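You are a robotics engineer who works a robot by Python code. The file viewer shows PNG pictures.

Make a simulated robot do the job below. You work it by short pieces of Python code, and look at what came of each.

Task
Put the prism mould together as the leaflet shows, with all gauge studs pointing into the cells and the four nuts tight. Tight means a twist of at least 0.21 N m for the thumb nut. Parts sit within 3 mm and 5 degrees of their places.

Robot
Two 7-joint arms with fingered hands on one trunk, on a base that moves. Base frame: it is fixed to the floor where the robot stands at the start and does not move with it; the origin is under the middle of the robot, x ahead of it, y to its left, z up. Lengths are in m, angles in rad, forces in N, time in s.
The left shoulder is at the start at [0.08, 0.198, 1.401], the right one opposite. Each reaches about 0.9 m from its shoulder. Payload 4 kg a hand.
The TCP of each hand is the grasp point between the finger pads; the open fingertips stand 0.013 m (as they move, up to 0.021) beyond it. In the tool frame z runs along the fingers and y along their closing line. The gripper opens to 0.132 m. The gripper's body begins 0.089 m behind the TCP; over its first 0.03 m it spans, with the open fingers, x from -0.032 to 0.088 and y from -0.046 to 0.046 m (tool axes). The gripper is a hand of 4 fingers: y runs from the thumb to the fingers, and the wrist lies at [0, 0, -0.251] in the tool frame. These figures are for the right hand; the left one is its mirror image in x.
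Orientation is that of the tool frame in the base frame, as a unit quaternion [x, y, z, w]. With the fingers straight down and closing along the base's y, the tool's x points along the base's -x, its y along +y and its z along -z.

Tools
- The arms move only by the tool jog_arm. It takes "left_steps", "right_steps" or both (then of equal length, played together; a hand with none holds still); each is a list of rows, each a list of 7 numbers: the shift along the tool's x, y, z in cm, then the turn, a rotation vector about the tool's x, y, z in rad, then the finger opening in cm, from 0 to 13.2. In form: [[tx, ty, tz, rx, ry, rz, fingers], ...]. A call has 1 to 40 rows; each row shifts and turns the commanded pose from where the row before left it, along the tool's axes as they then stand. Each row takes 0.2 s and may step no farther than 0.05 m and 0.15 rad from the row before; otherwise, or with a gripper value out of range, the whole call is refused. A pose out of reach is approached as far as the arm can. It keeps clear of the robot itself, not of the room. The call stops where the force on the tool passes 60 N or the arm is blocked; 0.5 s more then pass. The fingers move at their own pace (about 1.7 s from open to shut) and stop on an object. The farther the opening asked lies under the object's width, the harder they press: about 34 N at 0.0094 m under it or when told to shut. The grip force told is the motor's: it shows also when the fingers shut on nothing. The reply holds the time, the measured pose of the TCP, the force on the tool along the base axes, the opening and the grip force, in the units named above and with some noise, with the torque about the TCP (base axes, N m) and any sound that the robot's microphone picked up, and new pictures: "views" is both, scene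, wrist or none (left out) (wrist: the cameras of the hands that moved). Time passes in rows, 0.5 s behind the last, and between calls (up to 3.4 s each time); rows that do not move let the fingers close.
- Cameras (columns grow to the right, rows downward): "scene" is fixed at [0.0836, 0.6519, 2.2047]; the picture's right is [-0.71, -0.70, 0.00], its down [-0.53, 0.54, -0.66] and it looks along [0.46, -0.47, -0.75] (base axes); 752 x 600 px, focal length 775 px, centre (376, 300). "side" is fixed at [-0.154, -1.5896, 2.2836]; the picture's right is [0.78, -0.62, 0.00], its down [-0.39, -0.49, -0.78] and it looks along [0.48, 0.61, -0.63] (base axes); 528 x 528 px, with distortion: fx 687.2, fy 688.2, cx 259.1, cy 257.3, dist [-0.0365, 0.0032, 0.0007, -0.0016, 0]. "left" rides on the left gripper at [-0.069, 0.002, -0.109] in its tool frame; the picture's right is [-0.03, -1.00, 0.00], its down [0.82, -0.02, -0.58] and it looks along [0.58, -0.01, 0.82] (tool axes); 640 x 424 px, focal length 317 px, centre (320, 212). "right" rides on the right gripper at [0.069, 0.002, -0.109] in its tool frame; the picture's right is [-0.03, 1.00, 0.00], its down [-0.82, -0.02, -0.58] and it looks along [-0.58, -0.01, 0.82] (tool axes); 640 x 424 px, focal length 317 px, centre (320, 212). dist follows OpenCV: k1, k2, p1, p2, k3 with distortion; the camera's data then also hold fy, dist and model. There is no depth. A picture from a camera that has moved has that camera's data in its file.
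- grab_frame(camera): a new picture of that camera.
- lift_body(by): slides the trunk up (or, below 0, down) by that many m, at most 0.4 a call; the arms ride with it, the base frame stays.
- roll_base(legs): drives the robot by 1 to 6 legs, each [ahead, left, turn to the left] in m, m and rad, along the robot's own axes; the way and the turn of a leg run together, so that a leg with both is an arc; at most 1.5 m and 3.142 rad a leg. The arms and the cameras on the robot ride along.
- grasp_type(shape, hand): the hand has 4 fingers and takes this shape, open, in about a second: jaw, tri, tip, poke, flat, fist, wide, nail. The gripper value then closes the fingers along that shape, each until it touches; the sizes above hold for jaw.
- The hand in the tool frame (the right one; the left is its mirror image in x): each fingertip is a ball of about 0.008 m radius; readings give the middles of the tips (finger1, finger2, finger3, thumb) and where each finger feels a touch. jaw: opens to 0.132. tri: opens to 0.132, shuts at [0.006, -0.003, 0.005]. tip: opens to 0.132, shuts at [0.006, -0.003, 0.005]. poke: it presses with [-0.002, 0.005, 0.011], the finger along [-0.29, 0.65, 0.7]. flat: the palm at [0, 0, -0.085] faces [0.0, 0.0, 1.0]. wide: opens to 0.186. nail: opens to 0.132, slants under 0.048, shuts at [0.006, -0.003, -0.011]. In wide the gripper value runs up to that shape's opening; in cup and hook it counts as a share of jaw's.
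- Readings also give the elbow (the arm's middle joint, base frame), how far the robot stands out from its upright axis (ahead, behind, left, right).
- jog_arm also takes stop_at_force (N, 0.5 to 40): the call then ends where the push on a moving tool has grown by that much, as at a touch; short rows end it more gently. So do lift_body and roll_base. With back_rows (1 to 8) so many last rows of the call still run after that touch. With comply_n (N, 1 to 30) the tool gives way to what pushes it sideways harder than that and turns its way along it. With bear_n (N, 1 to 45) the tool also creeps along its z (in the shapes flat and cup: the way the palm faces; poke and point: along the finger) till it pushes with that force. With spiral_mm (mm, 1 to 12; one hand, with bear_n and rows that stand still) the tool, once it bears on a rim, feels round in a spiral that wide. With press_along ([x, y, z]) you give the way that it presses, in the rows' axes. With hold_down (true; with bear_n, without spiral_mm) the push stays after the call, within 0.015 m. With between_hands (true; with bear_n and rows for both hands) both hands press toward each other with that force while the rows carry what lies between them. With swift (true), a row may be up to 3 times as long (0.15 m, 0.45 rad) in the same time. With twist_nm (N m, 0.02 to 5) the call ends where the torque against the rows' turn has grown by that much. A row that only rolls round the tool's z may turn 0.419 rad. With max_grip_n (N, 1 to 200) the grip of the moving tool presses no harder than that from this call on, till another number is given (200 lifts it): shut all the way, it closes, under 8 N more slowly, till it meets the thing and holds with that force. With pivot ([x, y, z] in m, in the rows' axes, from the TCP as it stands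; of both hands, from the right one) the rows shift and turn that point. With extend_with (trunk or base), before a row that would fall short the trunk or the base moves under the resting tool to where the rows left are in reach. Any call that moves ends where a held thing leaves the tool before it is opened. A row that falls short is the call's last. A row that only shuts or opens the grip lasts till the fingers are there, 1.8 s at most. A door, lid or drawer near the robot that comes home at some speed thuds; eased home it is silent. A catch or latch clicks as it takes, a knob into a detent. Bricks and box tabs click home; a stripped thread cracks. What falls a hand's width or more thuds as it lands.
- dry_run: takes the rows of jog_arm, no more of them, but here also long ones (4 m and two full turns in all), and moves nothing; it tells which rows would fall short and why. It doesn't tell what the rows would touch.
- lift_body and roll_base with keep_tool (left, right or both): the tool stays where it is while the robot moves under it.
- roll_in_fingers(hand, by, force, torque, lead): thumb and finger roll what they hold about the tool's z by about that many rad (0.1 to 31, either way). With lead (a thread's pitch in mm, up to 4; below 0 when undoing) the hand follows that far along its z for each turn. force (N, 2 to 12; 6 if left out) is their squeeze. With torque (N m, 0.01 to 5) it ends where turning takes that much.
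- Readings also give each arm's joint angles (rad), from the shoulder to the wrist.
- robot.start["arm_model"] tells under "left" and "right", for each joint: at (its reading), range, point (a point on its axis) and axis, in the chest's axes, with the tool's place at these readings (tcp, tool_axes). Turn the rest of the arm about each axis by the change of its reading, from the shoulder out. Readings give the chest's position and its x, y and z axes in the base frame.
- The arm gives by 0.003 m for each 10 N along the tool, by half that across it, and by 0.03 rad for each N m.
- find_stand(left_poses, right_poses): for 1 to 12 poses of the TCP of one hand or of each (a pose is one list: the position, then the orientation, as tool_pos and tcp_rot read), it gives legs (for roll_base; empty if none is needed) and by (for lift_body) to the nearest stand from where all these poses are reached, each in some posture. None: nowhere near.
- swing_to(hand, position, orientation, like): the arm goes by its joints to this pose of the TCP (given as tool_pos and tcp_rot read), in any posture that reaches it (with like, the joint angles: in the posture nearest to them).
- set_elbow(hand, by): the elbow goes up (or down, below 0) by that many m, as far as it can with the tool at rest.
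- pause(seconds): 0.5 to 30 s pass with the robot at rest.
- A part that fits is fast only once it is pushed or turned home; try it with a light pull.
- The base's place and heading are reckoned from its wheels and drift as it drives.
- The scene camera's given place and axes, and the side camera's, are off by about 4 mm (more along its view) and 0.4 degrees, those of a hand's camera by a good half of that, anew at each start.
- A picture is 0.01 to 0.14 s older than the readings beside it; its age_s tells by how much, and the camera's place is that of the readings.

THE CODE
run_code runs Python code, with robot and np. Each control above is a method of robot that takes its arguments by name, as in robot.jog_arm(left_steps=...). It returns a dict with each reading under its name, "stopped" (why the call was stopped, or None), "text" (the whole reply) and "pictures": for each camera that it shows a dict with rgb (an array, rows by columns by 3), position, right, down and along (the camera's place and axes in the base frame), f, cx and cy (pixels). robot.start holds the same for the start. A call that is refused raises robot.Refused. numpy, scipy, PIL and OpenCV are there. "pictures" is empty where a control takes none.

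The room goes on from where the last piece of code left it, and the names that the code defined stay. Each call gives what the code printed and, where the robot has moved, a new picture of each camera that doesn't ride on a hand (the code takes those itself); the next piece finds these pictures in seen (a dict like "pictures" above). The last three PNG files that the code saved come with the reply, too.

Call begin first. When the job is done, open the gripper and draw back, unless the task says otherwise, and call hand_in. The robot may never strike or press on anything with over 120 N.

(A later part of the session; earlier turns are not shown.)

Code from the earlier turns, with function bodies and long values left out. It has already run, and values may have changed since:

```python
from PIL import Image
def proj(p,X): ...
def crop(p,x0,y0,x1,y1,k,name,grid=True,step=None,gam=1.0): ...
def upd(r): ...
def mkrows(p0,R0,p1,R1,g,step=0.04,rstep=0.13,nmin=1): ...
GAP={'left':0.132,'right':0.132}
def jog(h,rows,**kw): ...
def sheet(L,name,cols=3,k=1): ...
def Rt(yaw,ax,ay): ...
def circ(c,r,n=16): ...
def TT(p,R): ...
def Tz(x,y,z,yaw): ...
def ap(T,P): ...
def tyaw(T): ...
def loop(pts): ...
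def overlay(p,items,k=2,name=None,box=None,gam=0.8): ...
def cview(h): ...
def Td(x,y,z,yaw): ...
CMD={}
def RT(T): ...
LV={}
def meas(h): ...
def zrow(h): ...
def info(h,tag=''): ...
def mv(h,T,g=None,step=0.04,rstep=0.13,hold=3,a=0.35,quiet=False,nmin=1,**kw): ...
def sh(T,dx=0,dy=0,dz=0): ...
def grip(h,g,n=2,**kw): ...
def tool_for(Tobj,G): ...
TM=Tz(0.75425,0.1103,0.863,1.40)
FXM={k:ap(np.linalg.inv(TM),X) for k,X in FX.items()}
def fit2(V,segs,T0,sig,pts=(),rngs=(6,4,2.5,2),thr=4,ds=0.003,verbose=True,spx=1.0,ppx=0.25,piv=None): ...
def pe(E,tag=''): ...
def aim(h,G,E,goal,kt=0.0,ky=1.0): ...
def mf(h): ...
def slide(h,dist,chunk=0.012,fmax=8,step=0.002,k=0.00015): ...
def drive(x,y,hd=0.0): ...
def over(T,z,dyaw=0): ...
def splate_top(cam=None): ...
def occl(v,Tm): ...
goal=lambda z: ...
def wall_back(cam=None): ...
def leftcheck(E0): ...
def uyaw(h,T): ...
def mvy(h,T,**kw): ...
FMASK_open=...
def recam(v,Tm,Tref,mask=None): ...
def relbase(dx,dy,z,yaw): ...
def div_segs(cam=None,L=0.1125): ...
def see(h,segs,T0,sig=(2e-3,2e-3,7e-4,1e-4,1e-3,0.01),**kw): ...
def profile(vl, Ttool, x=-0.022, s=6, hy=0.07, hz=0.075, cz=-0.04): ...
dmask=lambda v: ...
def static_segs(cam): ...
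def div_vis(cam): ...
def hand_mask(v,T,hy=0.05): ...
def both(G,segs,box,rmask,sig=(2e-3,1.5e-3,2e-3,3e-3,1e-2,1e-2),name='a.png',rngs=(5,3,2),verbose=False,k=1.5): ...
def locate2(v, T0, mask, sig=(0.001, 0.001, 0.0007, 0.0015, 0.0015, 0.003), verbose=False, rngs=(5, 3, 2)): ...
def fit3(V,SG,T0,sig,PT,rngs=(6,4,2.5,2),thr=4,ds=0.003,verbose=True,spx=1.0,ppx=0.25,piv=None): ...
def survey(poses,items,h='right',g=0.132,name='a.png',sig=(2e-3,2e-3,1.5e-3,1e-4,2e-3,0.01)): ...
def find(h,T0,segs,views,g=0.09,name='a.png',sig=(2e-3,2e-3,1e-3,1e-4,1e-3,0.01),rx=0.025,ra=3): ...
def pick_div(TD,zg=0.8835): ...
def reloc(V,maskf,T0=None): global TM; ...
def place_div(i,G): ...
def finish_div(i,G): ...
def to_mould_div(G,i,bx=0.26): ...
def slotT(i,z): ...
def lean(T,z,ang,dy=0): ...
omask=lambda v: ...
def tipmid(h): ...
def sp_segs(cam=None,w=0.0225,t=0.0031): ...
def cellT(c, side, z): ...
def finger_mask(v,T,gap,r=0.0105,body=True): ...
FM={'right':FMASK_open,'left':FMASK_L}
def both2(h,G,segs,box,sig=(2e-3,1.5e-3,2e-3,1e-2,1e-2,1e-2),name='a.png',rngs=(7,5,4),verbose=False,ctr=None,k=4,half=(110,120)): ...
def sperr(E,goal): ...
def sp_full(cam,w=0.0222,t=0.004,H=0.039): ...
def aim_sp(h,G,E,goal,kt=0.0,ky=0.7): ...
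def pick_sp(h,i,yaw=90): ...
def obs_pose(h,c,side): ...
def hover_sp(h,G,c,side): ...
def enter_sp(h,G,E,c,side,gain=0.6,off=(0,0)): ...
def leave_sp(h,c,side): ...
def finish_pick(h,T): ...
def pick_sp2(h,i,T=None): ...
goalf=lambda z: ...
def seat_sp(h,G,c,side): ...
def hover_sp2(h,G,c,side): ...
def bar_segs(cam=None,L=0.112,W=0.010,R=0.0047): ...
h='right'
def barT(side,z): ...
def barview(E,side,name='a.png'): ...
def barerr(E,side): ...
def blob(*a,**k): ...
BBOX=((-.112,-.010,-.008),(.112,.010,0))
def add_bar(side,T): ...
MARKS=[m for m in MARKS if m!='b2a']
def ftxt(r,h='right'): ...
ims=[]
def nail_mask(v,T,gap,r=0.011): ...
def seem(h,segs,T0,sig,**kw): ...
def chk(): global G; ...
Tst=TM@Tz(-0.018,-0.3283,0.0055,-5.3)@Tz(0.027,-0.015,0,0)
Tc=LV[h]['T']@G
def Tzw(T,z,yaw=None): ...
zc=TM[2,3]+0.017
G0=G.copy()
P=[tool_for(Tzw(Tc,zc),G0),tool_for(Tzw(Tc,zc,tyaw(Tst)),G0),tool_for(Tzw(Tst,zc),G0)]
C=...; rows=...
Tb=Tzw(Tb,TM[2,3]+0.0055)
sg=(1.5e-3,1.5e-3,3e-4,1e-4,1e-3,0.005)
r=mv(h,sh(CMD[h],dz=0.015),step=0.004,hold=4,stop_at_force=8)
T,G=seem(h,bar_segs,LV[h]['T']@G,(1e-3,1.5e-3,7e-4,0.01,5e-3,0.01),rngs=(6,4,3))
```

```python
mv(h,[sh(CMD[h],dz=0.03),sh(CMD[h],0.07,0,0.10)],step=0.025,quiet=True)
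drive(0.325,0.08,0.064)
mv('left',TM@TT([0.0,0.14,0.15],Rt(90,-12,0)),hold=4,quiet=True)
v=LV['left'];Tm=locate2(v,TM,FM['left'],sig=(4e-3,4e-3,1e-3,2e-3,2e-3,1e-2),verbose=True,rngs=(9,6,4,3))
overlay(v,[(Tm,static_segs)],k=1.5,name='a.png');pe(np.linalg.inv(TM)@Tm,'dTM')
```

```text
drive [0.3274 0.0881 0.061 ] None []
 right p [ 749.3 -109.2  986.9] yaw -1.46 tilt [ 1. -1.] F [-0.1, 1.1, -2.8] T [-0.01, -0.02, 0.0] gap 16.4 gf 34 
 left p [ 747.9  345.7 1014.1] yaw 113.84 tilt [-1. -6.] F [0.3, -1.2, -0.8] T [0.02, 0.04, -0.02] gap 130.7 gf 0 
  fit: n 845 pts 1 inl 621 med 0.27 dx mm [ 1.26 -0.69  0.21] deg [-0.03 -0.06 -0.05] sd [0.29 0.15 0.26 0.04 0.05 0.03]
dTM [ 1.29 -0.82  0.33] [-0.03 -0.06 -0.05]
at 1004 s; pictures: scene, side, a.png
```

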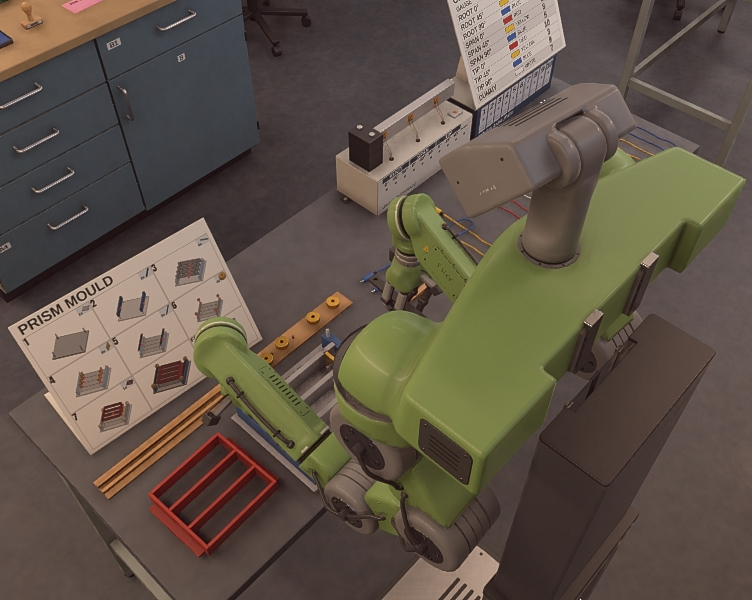

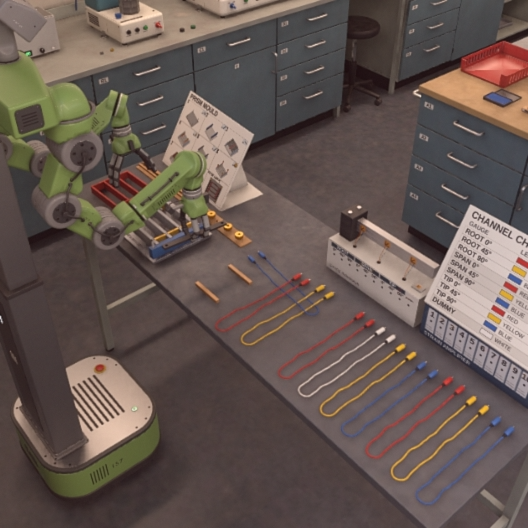

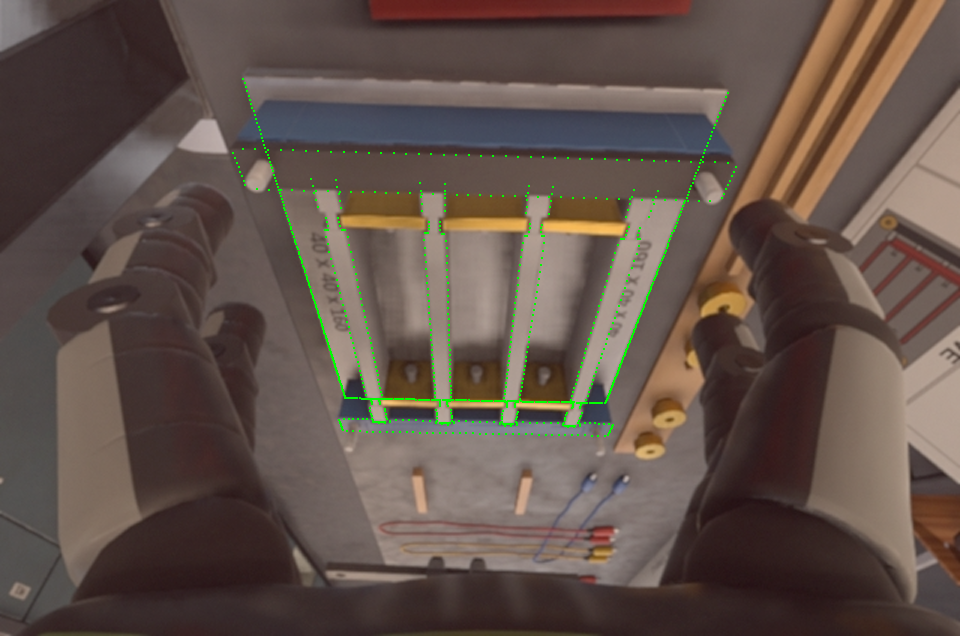

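```python
side=-1
mv(h,tool_for(TM@barT(side,0.115),G),step=0.03,quiet=True)
r=mv(h,tool_for(TM@barT(side,0.084),G),step=0.008,stop_at_force=3);assert not r['stopped']
mv('left',TM@TT([0,0.01,0.125],Rt(90,-18,0)),hold=4)
def barerr(E,side):
    D=np.linalg.inv(barT(side,0))@E;a=ap(D,[-.1,0,-.008])+[.1,0,0];b=ap(D,[.1,0,-.008])-[.1,0,0]
    print('  near',(a*1000).round(2),'far',(b*1000).round(2),'rot',np.degrees(RT(D).as_rotvec()).round(2));return a,b
E,G=both2(h,G,bar_segs,BBOX,sig=(2e-3,1e-3,1.5e-3,0.01,1e-2,1e-2),name=None,verbose=True);barerr(E,side);pe(G,'G')
for z,kt in((0.079,0.8),(0.0755,0),(0.0735,0)):
    r=mv(h,aim(h,G,E,barT(side,z),kt=kt,ky=0.8),step=0.003,a=0,stop_at_force=3,hold=3,quiet=True);assert not r['stopped']
    E,G=both2(h,G,bar_segs,BBOX,sig=(7e-4,5e-4,7e-4,0.005,3e-3,3e-3),rngs=(4,3),name=None);barerr(E,side)
wh,wo=LV['both']
Image.fromarray(np.hstack([overlay(w,[(TM,static_segs),(TM@E,bar_segs)],k=1.5) for w in(wh,wo)])).save('b.png')
barview(E,side)
```

```text
right p [755.7  12.3 946.1] yaw 3.70 tilt [ 0. -1.] F [0.1, -0.6, -2.8] T [0.02, 0.03, 0.0] gap 16.4 gf 34 
 left p [744.  140.6 987.7] yaw 93.60 tilt [  22. -310.] F [0.6, -0.2, -0.5] T [-0.05, 0.0, 0.02] gap 130.7 gf 0 
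  fit: n 161 pts 2 inl 77 med 0.82 dx mm [ 0.43 -0.21  0.82] deg [ 0.03 -0.04  0.06] sd [0.2  0.29 0.36 0.08 0.07 0.05]
  fit: n 573 pts 1 inl 393 med 0.34 dx mm [ 2.29 -1.01  0.05] deg [-0.01  0.03  0.01] sd [0.25 0.34 0.22 0.07 0.05 0.05]
  fit: n 182 pts 0 inl 161 med 0.22 dx mm [-2.14 -0.4   0.88] deg [-0.19 -0.3   0.27] sd [0.22 0.05 0.1  0.45 0.08 0.06]
  near [-2.42 -0.57 76.04] far [-2.42 -0.34 76.15] rot [ 0.05 -0.03  0.07]
G [ 1.86  0.08 -1.28] [  0.19 179.45   0.37]
  near [-0.34 -1.05 71.52] far [-0.34 -0.81 71.74] rot [ 0.07 -0.06  0.07]
  near [-0.22 -0.21 67.18] far [-0.22  0.27 67.25] rot [ 0.14 -0.02  0.14]
  near [-0.47  0.14 64.98] far [-0.47  0.72 65.2 ] rot [ 0.22 -0.06  0.16]
at 1013 s; pictures: scene, side, b.png, a.png
```

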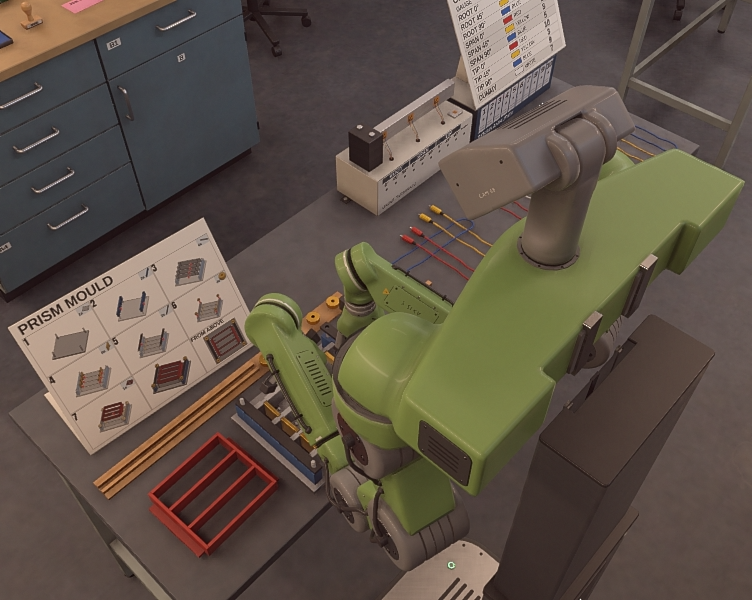

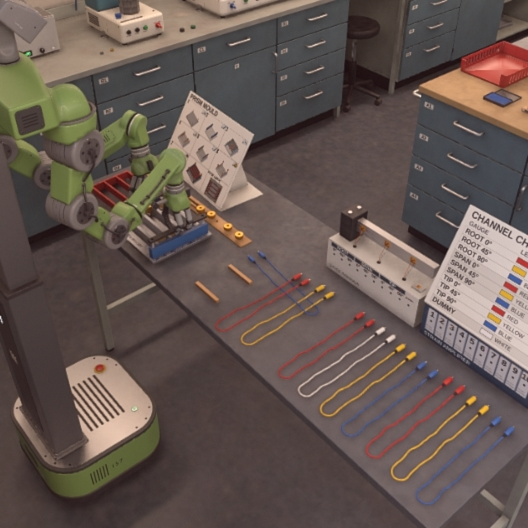

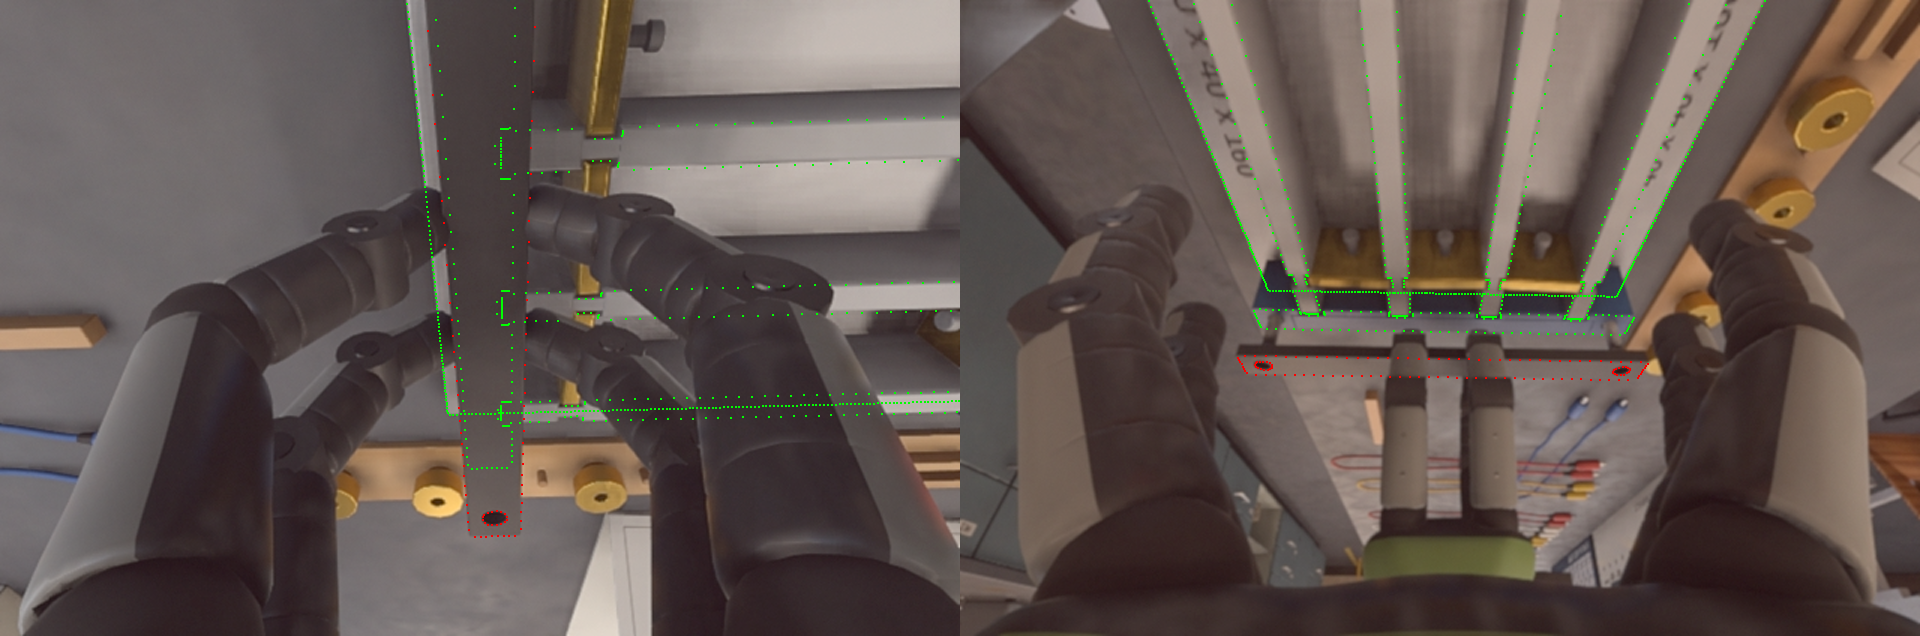

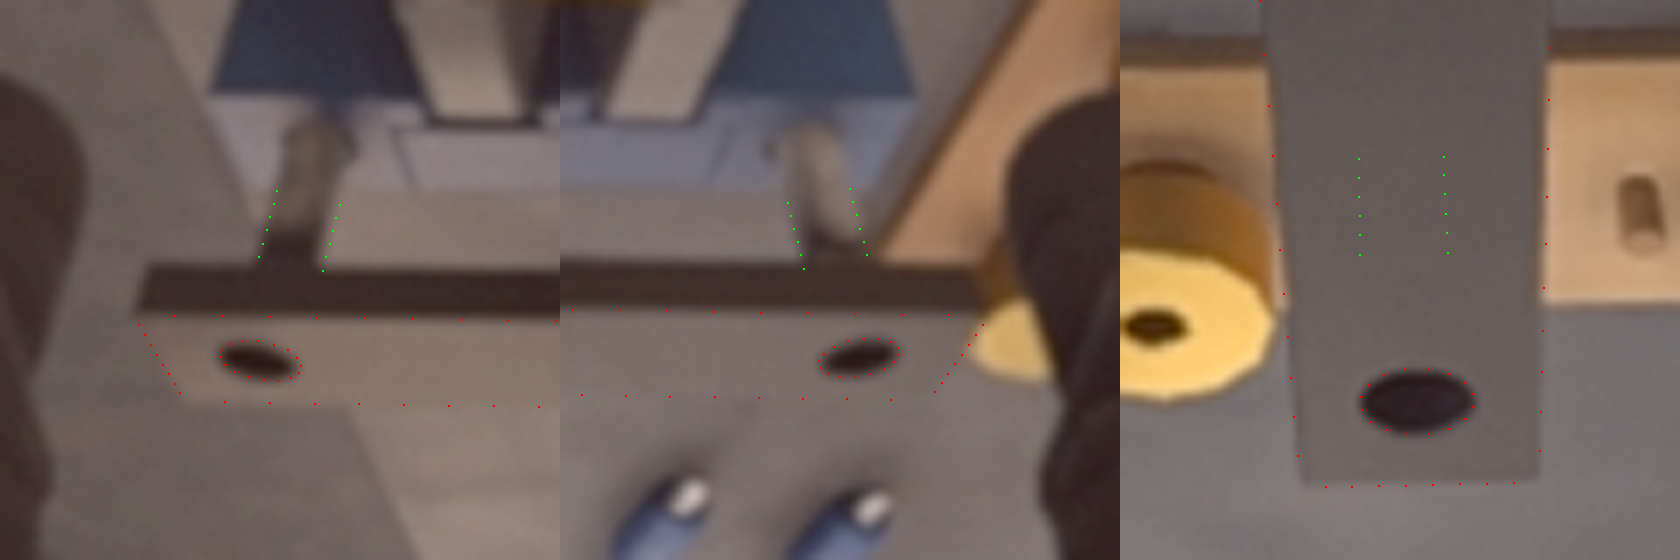

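```python
r=mv(h,sh(CMD[h],0.0003,-0.0004,-0.008),step=0.0015,a=0,stop_at_force=6,hold=3);print(r['stopped'],mf(h))
E,G2=both2(h,G,bar_segs,BBOX,sig=(7e-4,5e-4,7e-4,0.005,5e-3,3e-3),rngs=(4,3),name=None);barerr(E,side)
barview(E,side)
```

```text
right p [756.6  13.4 928.5] yaw 3.77 tilt [-7.  5.] F [-0.1, -0.5, -2.0] T [0.03, 0.0, 0.02] gap 16.5 gf 34 
None [ 0.17  0.21 -2.38]
  near [-0.34 -0.37 57.73] far [-0.34  0.16 57.89] rot [ 0.19 -0.04  0.15]
at 1015 s; pictures: scene, side, a.png
```

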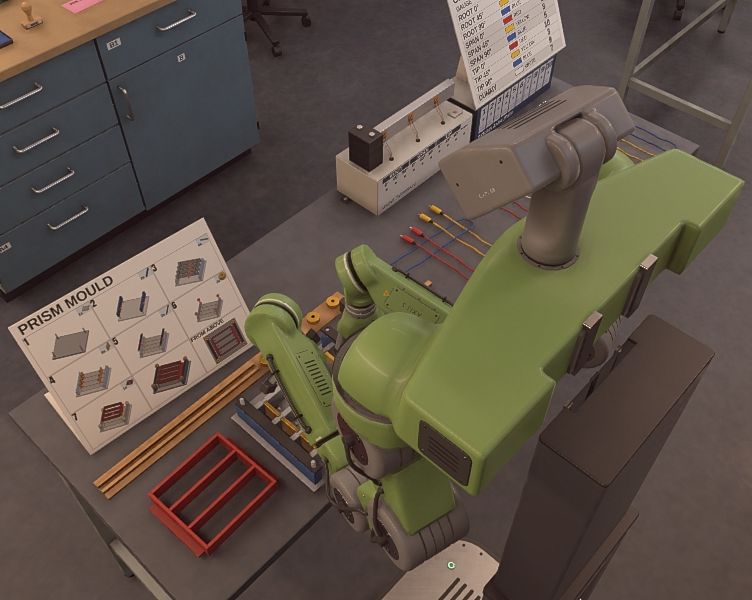

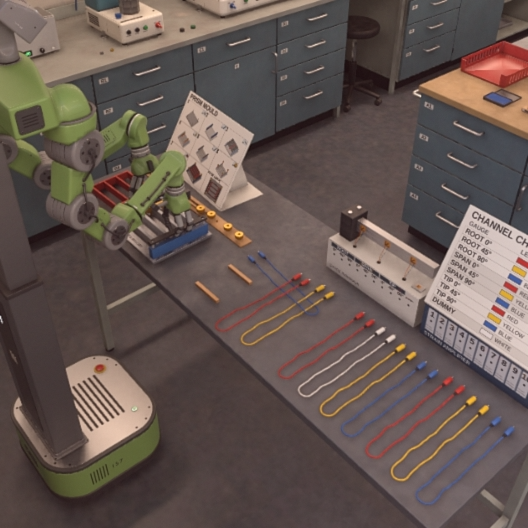

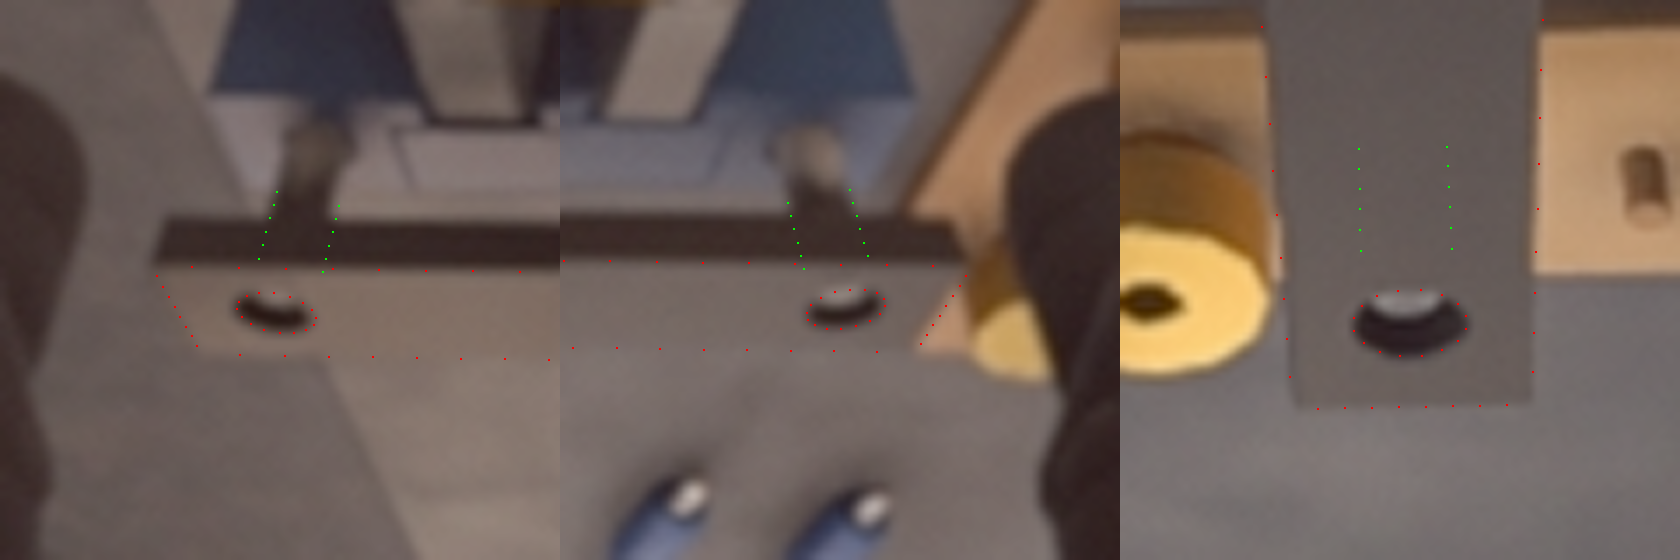

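```python
z=meas(h)[2,3]-TM[2,3];st=slide(h,z-0.0555,chunk=0.005,fmax=6);print(st,meas(h)[2,3]-TM[2,3])
grip(h,0.026,n=2);grip(h,0.034,n=3);print(mf(h))
mv(h,sh(CMD[h],dz=0.06),step=0.012,quiet=True)
mv('left',TM@Td(0.02,0.33,0.15,110),quiet=True,hold=0)
add_bar(-1,barT(-1,0.0487))
V=[]
for T_ in (TM@Td(0.0,-0.06,0.14,0),TM@Td(0.03,-0.14,0.15,90)):
    mvy(h,T_,g=0.132,hold=4,quiet=True);V.append(LV[h])
reloc(V,omask)
W=[dict(v,mask=FMASK_open) for v in V]
Tq=fit2(W,bar_segs()[:4],TM@barT(-1,0.0487),(2e-3,2e-3,2e-3,1e-4,5e-3,0.01),rngs=(4,3,2));pe(np.linalg.inv(TM)@Tq,'bar2')
sheet([overlay(w,[(TM,static_segs)],k=1.5) for w in W],'a.png',cols=2)
```

```text
right p [757.5  12.6 923.9] yaw 3.75 tilt [-7.  4.] F [0.1, -1.2, -2.6] T [0.03, -0.03, 0.03] gap 16.5 gf 34 
 right p [756.5  12.7 916.9] yaw 3.70 tilt [-6.  6.] F [0.0, -0.9, -2.3] T [0.03, -0.04, 0.02] gap 16.5 gf 34 
 right p [756.6  12.5 917.5] yaw 3.75 tilt [-4.  6.] F [1.5, -0.7, 1.4] T [0.05, -0.09, -0.05] gap 16.6 gf 34 
False 0.05463260758422217
grip right p [756.4  12.4 917.5] yaw 3.69 tilt [-8.  6.] F [-0.9, 0.7, 2.2] T [0.05, 0.0, -0.03] gap 26.0 gf 0 
grip right p [757.2  12.8 918.4] yaw 3.71 tilt [-6.  7.] F [-0.2, -0.5, 2.8] T [0.1, -0.05, 0.0] gap 35.6 gf 0 
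[-0.02 -0.84  2.97]
  coarse (np.float64(5482.666800126804), array([0.001, 0.   , 0.   ]), np.float64(0.30000000000000027))
  fit: n 1112 pts 7 inl 734 med 0.47 dx mm [-0.18 -0.41  0.8 ] deg [ 0.01  0.04 -0.05] sd [0.05 0.06 0.07 0.03 0.03 0.03]
TM [0.7478 0.1303 0.8637] 4.020732264757935
  fit: n 133 pts 0 inl 122 med 0.20 dx mm [-1.07  0.02 -0.24] deg [-0.    0.03 -0.16] sd [0.3  0.08 0.21 0.01 0.17 0.08]
bar2 [  -1.07 -117.98   48.46] [-0.    0.03 -0.16]
at 1033 s; pictures: scene, side, a.png
```

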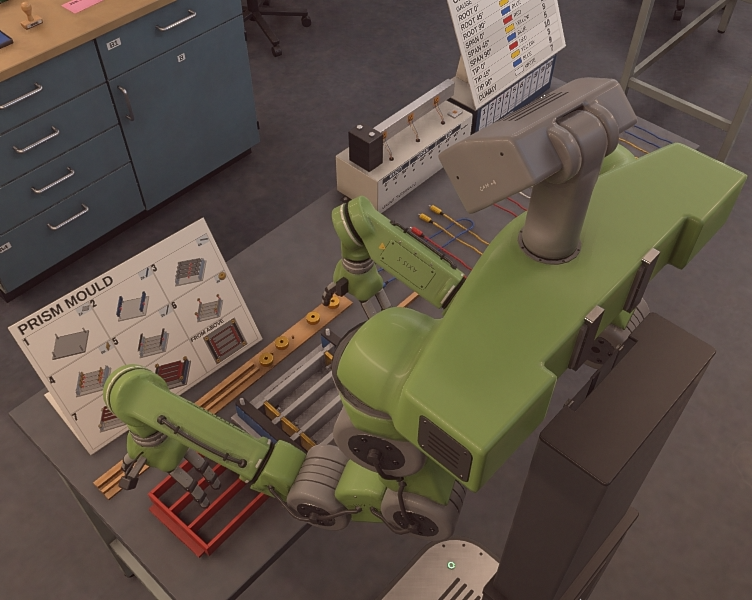

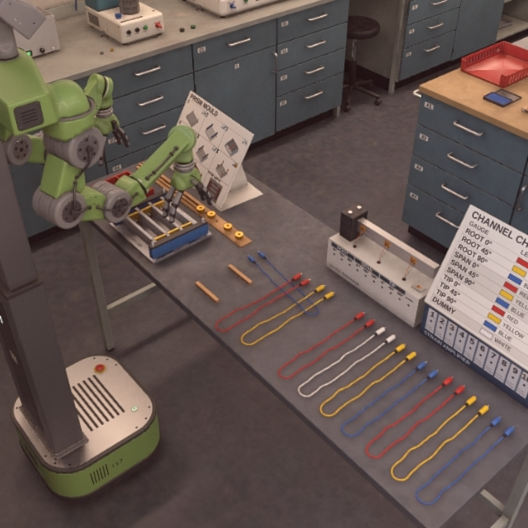

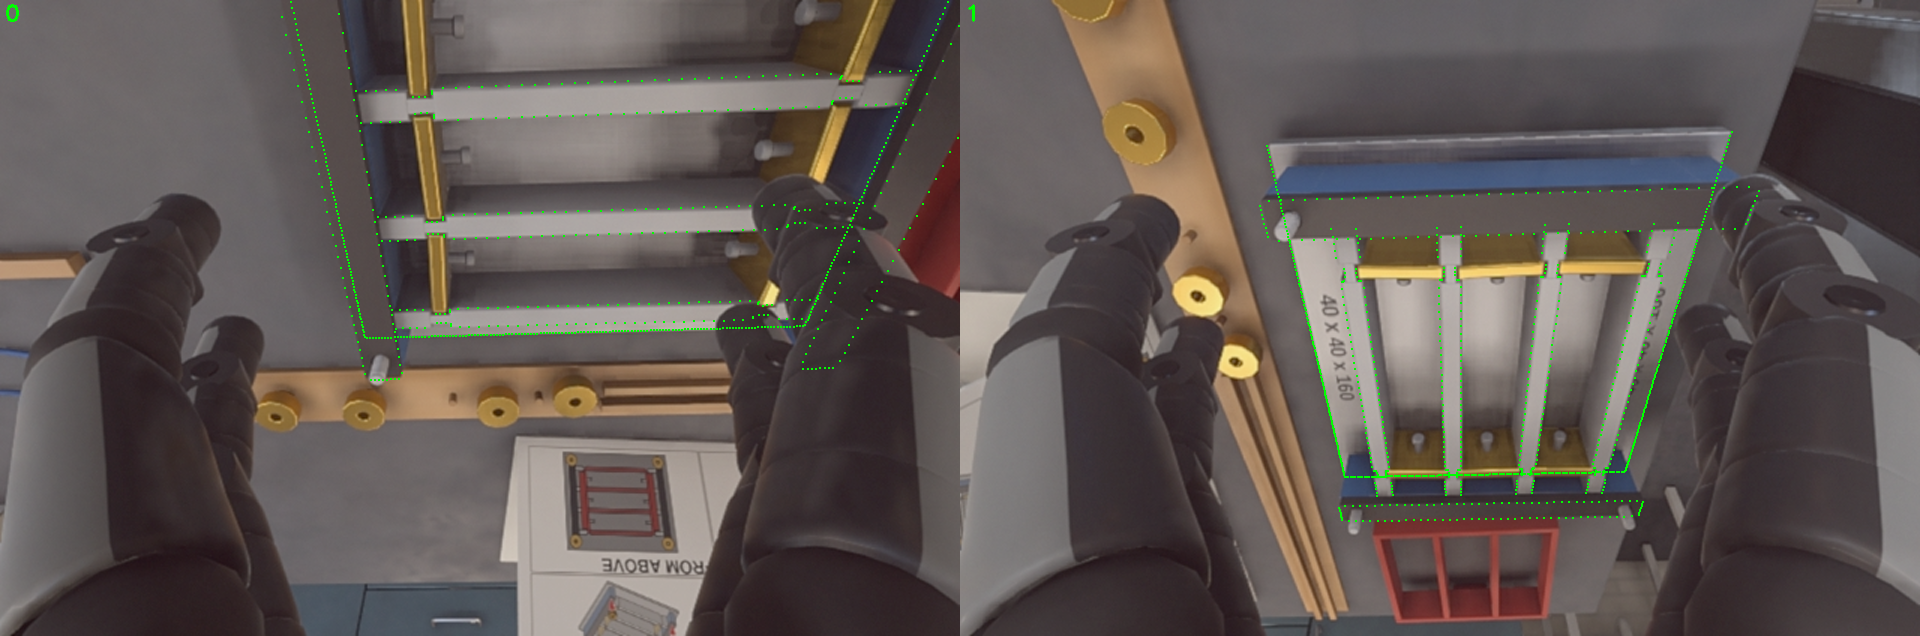

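```python
V=[]
for T_ in (TM@Td(0.18,-0.25,0.07,90),TM@TT([0.18,-0.27,0.035],Rt(90,30,0)),TM@Td(0.17,-0.18,0.06,0)):
    mvy(h,T_,g=0.132,hold=4,quiet=True);V.append(dict(LV[h],mask=FMASK_open))
def nut_top(cam=None,R=0.0147): return loop(circ((0,0,0),R,24))+loop(circ((0,0,0),0.0036,12))
Tn=TM@Tz(*FXM['n4'],0)
Tn=fit2(V,nut_top,Tn,(2e-3,2e-3,2e-3,1e-4,1e-4,1e-4),rngs=(5,3,2));pe(np.linalg.inv(TM)@Tn,'n4')
def nut_draw(cam=None): return nut_top()+loop(circ((0,0,-0.012),0.0147,24))+loop(circ((0,0,-0.020),0.008,16))
ims=[]
for w in V:
    u,v_=proj(w,ap(Tn,[0,0,-0.008]))[0];ims.append(overlay(w,[(Tn,nut_draw)],k=6,box=(u-52,v_-52,u+52,v_+52)))
Image.fromarray(np.hstack([i[:624,:624] for i in ims])).save('a.png')
mv(h,TM@Td(0.17,-0.18,0.09,0),quiet=True)
for shp in ('tip','tri'):
    r=upd(robot.grasp_type(shape=shp,hand='right'));print(shp);ftxt(r)
    for g in(0.04,0.02,0.0):
        r=grip(h,g,n=3);ftxt(r)
crop(cview(h),0,0,640,424,1.5,'b.png')
```

```text
>> right hand out of reach, approached as far as the arm can: row 5 (row 5: joint 5 at its end (1 is at the shoulder); short by 0.008 m and 0.087 rad)
Traceback (most recent call last):
  File "code118", line 3, in <module>
    mvy(h,T_,g=0.132,hold=4,quiet=True);V.append(dict(LV[h],mask=FMASK_open))
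    ~~~^^^^^^^^^^^^^^^^^^^^^^^^^^^^^^^^
  File "code38", line 9, in mvy
    return mv(h,T,**kw)
  File "code19", line 25, in mv
    if 'out of reach' in r['text']: raise RuntimeError('out of reach')
                                    ^^^^^^^^^^^^^^^^^^^^^^^^^^^^^^^^^^
RuntimeError: out of reach
at 1037 s; pictures: scene, side
```

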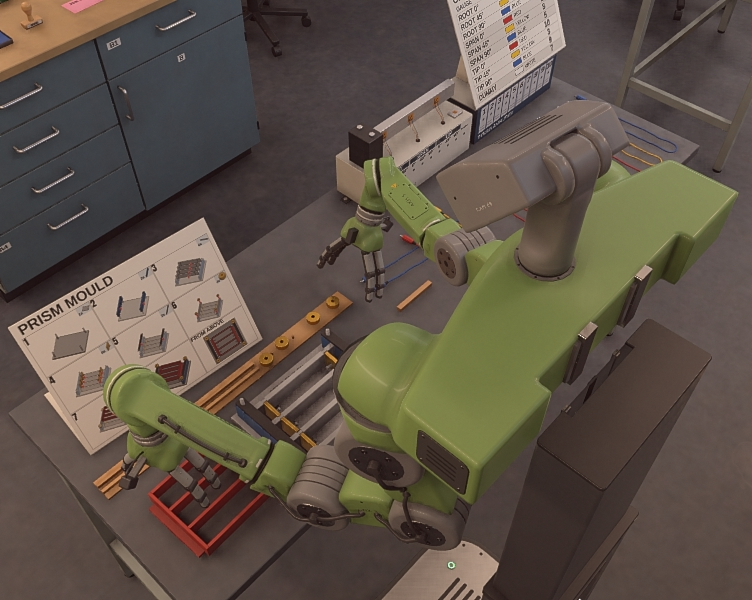

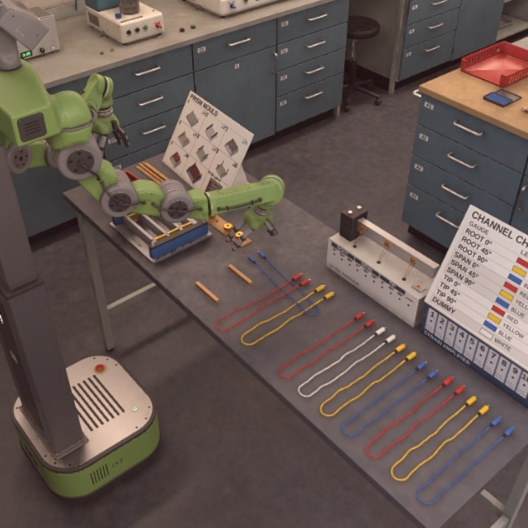

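```python
meas(h);V.append(dict(cview(h),mask=FMASK_open))
mv(h,TM@Td(0.18,-0.25,0.10,90),quiet=True,hold=0)
mv(h,TM@Td(0.17,-0.21,0.10,0),hold=4,quiet=True);V.append(dict(LV[h],mask=FMASK_open))
def nut_top(cam=None,R=0.0147): return loop(circ((0,0,0),R,24))+loop(circ((0,0,0),0.0036,12))
Tn=TM@Tz(*FXM['n4'],0)
Tn=fit2(V,nut_top,Tn,(2e-3,2e-3,2e-3,1e-4,1e-4,1e-4),rngs=(5,3,2));pe(np.linalg.inv(TM)@Tn,'n4')
def nut_draw(cam=None): return nut_top()+loop(circ((0,0,-0.012),0.0147,24))+loop(circ((0,0,-0.020),0.008,16))
ims=[]
for w in V:
    u,v_=proj(w,ap(Tn,[0,0,-0.008]))[0];u=int(u);v_=int(v_);ims.append(overlay(w,[(Tn,nut_draw)],k=6,box=(u-52,v_-52,u+52,v_+52)))
Image.fromarray(np.hstack([i[:624,:624] for i in ims])).save('a.png')
for shp in ('tri','tip'):
    r=upd(robot.grasp_type(shape=shp,hand='right'));print(shp);ftxt(r)
    for g in(0.04,0.02,0.0):
        r=grip(h,g,n=3);ftxt(r)
crop(cview(h),0,0,640,424,1.5,'b.png')
```

```text
fit: n 108 pts 0 inl 60 med 0.60 dx mm [-0.58 -0.07  0.04] deg [ 0. -0. -0.] sd [0.14 0.21 0.22 0.01 0.01 0.01]
n4 [ 179.83 -211.28   11.18] [ 0. -0. -0.]
tri
['right_finger_gap: 0.1316', 'right_finger_force: 0.1', 'right_fingertips: [[0.0175, 0.074, 0.0057], [-0.018, 0.0734, 0.0041], [-0.0188, -0.074, 0.0051], [0.0169, -0.0739, 0.0058]]']
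grip right p [933.5 -66.  965.2] yaw 4.00 tilt [1. 4.] F [0.4, 0.1, 0.3] T [0.0, -0.04, -0.02] gap 38.7 gf 0 
['right_finger_gap: 0.0387', 'right_finger_force: 0.0', 'right_fingertips: [[0.0184, 0.0271, 0.0049], [-0.0184, 0.028, 0.0053], [-0.0177, -0.0271, 0.006], [0.0177, -0.0273, 0.0049]]']
grip right p [933.5 -65.9 965.2] yaw 4.00 tilt [1. 4.] F [0.2, 0.5, 0.4] T [0.0, -0.03, -0.01] gap 19.7 gf 0 
['right_finger_gap: 0.0197', 'right_finger_force: 0.0', 'right_fingertips: [[0.0181, 0.0175, 0.0052], [-0.0179, 0.0167, 0.0059], [-0.0176, -0.0158, 0.0048], [0.0178, -0.0171, 0.0055]]']
grip right p [933.5 -65.9 965.2] yaw 4.00 tilt [1. 4.] F [0.1, 0.0, 0.1] T [-0.03, 0.04, 0.0] gap 0.0 gf 34 
['right_finger_gap: 0.0', 'right_finger_force: 34.2', 'right_fingertips: [[0.018, 0.0058, 0.0039], [-0.0186, 0.0051, 0.0047], [-0.018, -0.0041, 0.0039], [0.0183, -0.0014, 0.004]]']
tip
['right_finger_gap: 0.122', 'right_finger_force: 0.0', 'right_fingertips: [[0.0185, 0.0687, 0.0076], [-0.0177, 0.0676, 0.0071], [-0.0178, -0.0645, 0.0089], [0.0176, -0.0679, 0.0087]]']
grip right p [933.5 -65.9 965.2] yaw 4.00 tilt [1. 4.] F [-0.5, -0.4, -0.8] T [0.02, 0.0, 0.0] gap 38.4 gf 0 
['right_finger_gap: 0.0384', 'right_finger_force: 0.1', 'right_fingertips: [[0.0177, 0.0281, 0.005], [-0.018, 0.0275, 0.0056], [-0.0185, -0.0273, 0.0065], [0.0177, -0.0268, 0.0047]]']
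grip right p [933.5 -65.9 965.2] yaw 4.00 tilt [1. 4.] F [-0.4, -0.4, -0.2] T [0.03, -0.02, -0.01] gap 20.3 gf 0 
['right_finger_gap: 0.0203', 'right_finger_force: 0.0', 'right_fingertips: [[0.0185, 0.0171, 0.0052], [-0.0182, 0.0171, 0.0054], [-0.0174, -0.0168, 0.0044], [0.0177, -0.0183, 0.0058]]']
grip right p [933.5 -65.9 965.2] yaw 4.00 tilt [1. 4.] F [-0.5, 0.1, 0.4] T [0.01, -0.01, -0.03] gap 0.1 gf 34 
['right_finger_gap: 0.0001', 'right_finger_force: 34.1', 'right_fingertips: [[0.0183, 0.0035, 0.0047], [-0.018, 0.0055, 0.0042], [-0.0182, -0.0041, 0.0047], [0.0176, -0.0053, 0.0036]]']
at 1055 s; pictures: scene, side, a.png, b.png
```

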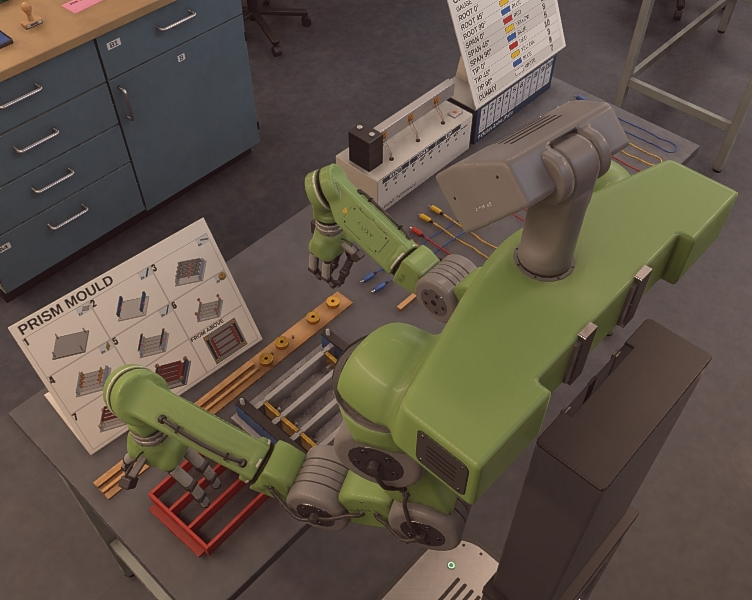

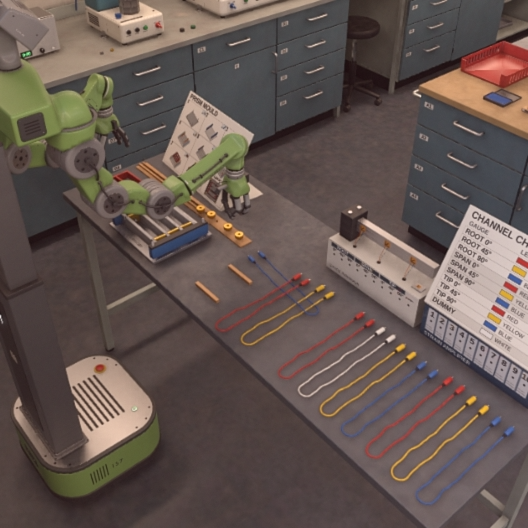

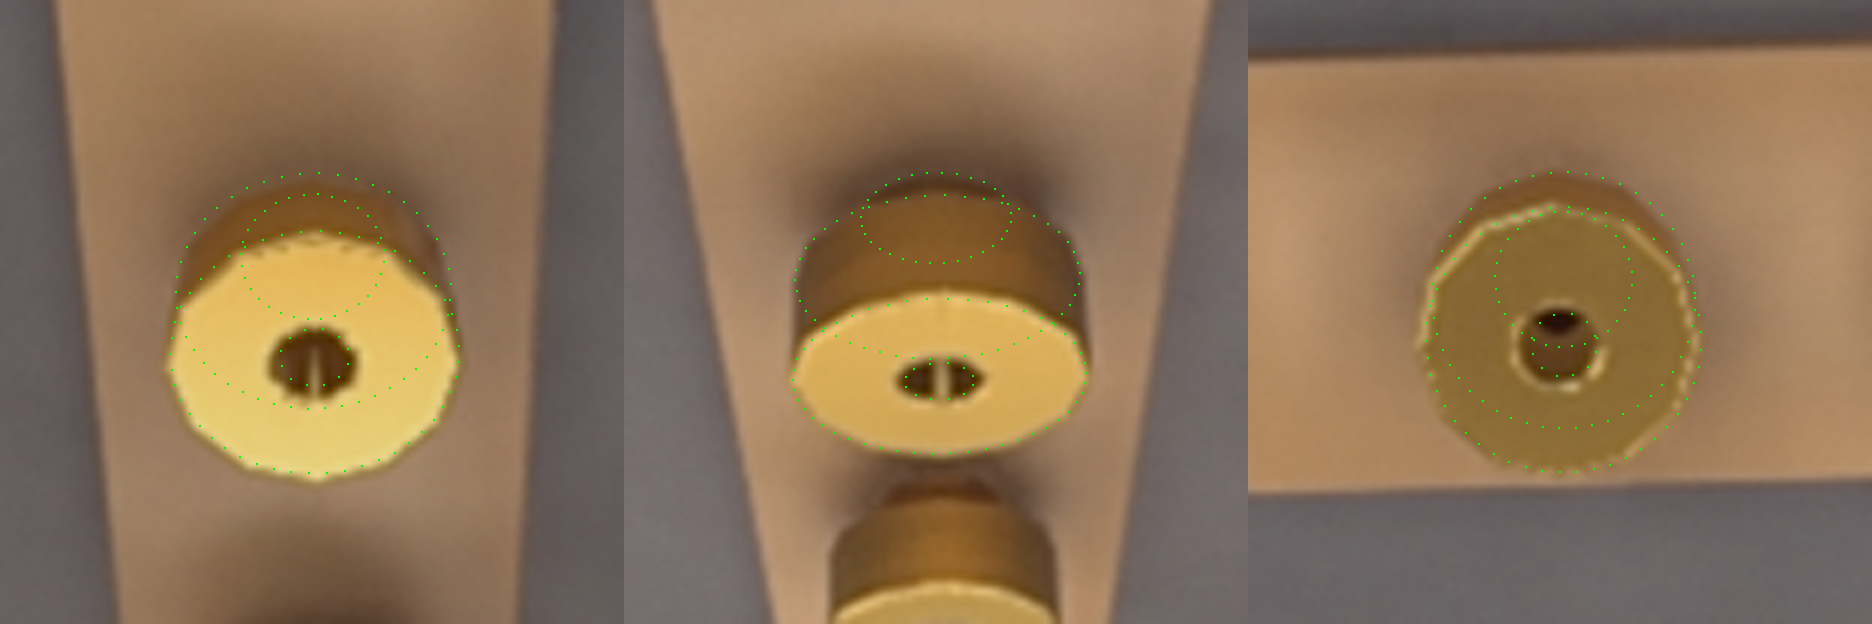

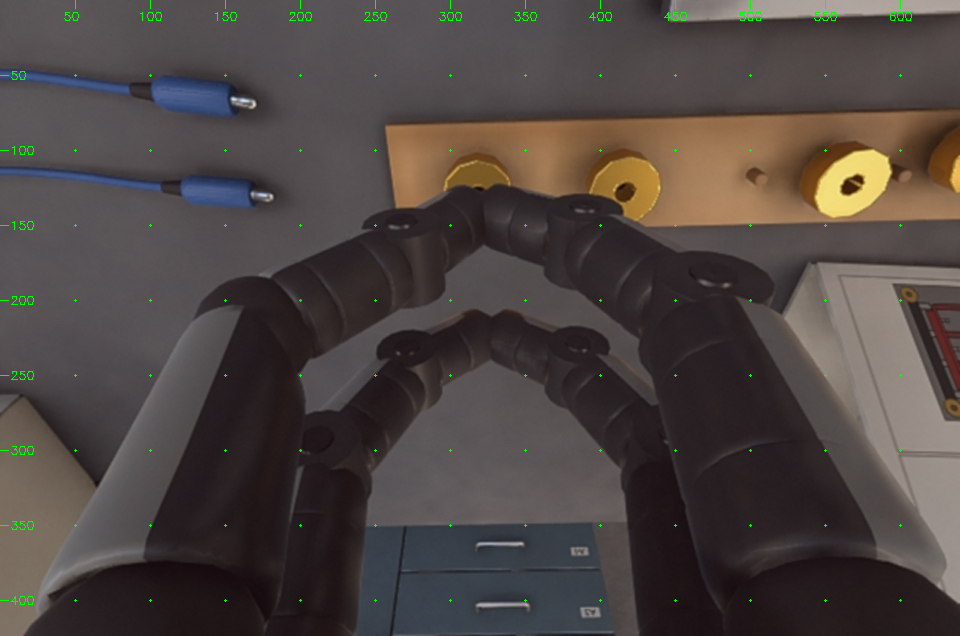

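```python
r=upd(robot.grasp_type(shape='jaw',hand='right'));GAP[h]=0.132
def nut_top(cam=None,R=0.0147): return loop(circ((0,0,0),R,24))+loop(circ((0,0,0),0.0043,12))
def nut_full(cam):
    s=nut_top();a0=np.arctan2(cam[1],cam[0])
    P=[(0.0147*np.cos(a0+t),0.0147*np.sin(a0+t),-0.012) for t in np.linspace(-1.1,1.1,9)]
    s+=[(P[i],P[i+1],1) for i in range(8)]
    return s
def nutshot(h,T,name='a.png',k=5):
    v=LV[h];u,v_=proj(v,ap(T,[0,0,-0.005]))[0];u=int(u);v_=int(v_);return overlay(v,[(T,nut_full)],k=k,box=(u-90,v_-80,u+90,v_+80),name=name)
def approach_nut(h,key,yaw=90,g=0.026):
    T=TM@Tz(*FXM[key],yaw);sg=(2e-3,2e-3,3e-4,1e-5,1e-5,1e-5)
    mvy(h,over(T,T[2,3]+0.06),g=g,quiet=True);T,E=seem(h,nut_full,T,sg,rngs=(7,5,3))
    r=mv(h,over(T,T[2,3]+0.022),step=0.01,quiet=True,stop_at_force=4);assert not r['stopped'];T,E=seem(h,nut_full,T,sg,rngs=(7,5,3))
    assert np.abs(E[:2,3]).max()<0.005
    for it in range(5):
        M=LV[h]['T'];d=T[:3,3]-M[:3,3];d[2]+=-0.0012
        r=mv(h,sh(CMD[h],*d),step=0.004,a=0,stop_at_force=4,quiet=True);assert not r['stopped']
        T,E=seem(h,nut_full,T,sg,rngs=(7,5,3))
        if abs(E[0,3])<0.001 and abs(E[1,3])<0.001 and -0.0024<E[2,3]<-0.0002: break
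    return T,E
MARKS=[m for m in MARKS if m!='n4']
T,E=approach_nut(h,'n4')
a=nutshot(h,T,None)
r=grip(h,0.0,n=4,max_grip_n=10);ftxt(r);print(mf(h))
T,G=seem(h,nut_full,T,(1.5e-3,1.5e-3,5e-4,0.01,0.01,1e-5),rngs=(6,4,3))
Image.fromarray(np.hstack([a,nutshot(h,T,None)])).save('a.png')
```

```text
in tool [ 1.62  1.36 58.5 ] yaw 0.02
  in tool [ 1.06 -2.02 23.73] yaw 0.18
  in tool [-0.68  2.08 -3.79] yaw 0.18
  in tool [ 0.89 -0.08 -2.46] yaw 0.16
  in tool [ 0.08 -1.22 -0.26] yaw 0.01
  in tool [-0.4   0.61  0.28] yaw 0.18
  in tool [-0.03  0.39 -1.64] yaw 0.11
grip right p [941.9 -67.9 872.2] yaw 93.90 tilt [-4. -0.] F [-1.4, 1.0, 0.7] T [0.05, 0.03, 0.02] gap 0.0 gf 10 
['right_finger_gap: 0.0', 'right_finger_force: 9.7', 'right_fingertips: [[0.018, 0.0037, 0.0044], [-0.0179, 0.0013, 0.0028], [-0.0178, -0.0048, 0.0042], [0.0202, -0.0007, 0.0039]]']
[-0.14  0.11  0.37]
  in tool [ 0.37 -1.54 -1.88] yaw 0.12
at 1070 s; pictures: scene, side, a.png
```

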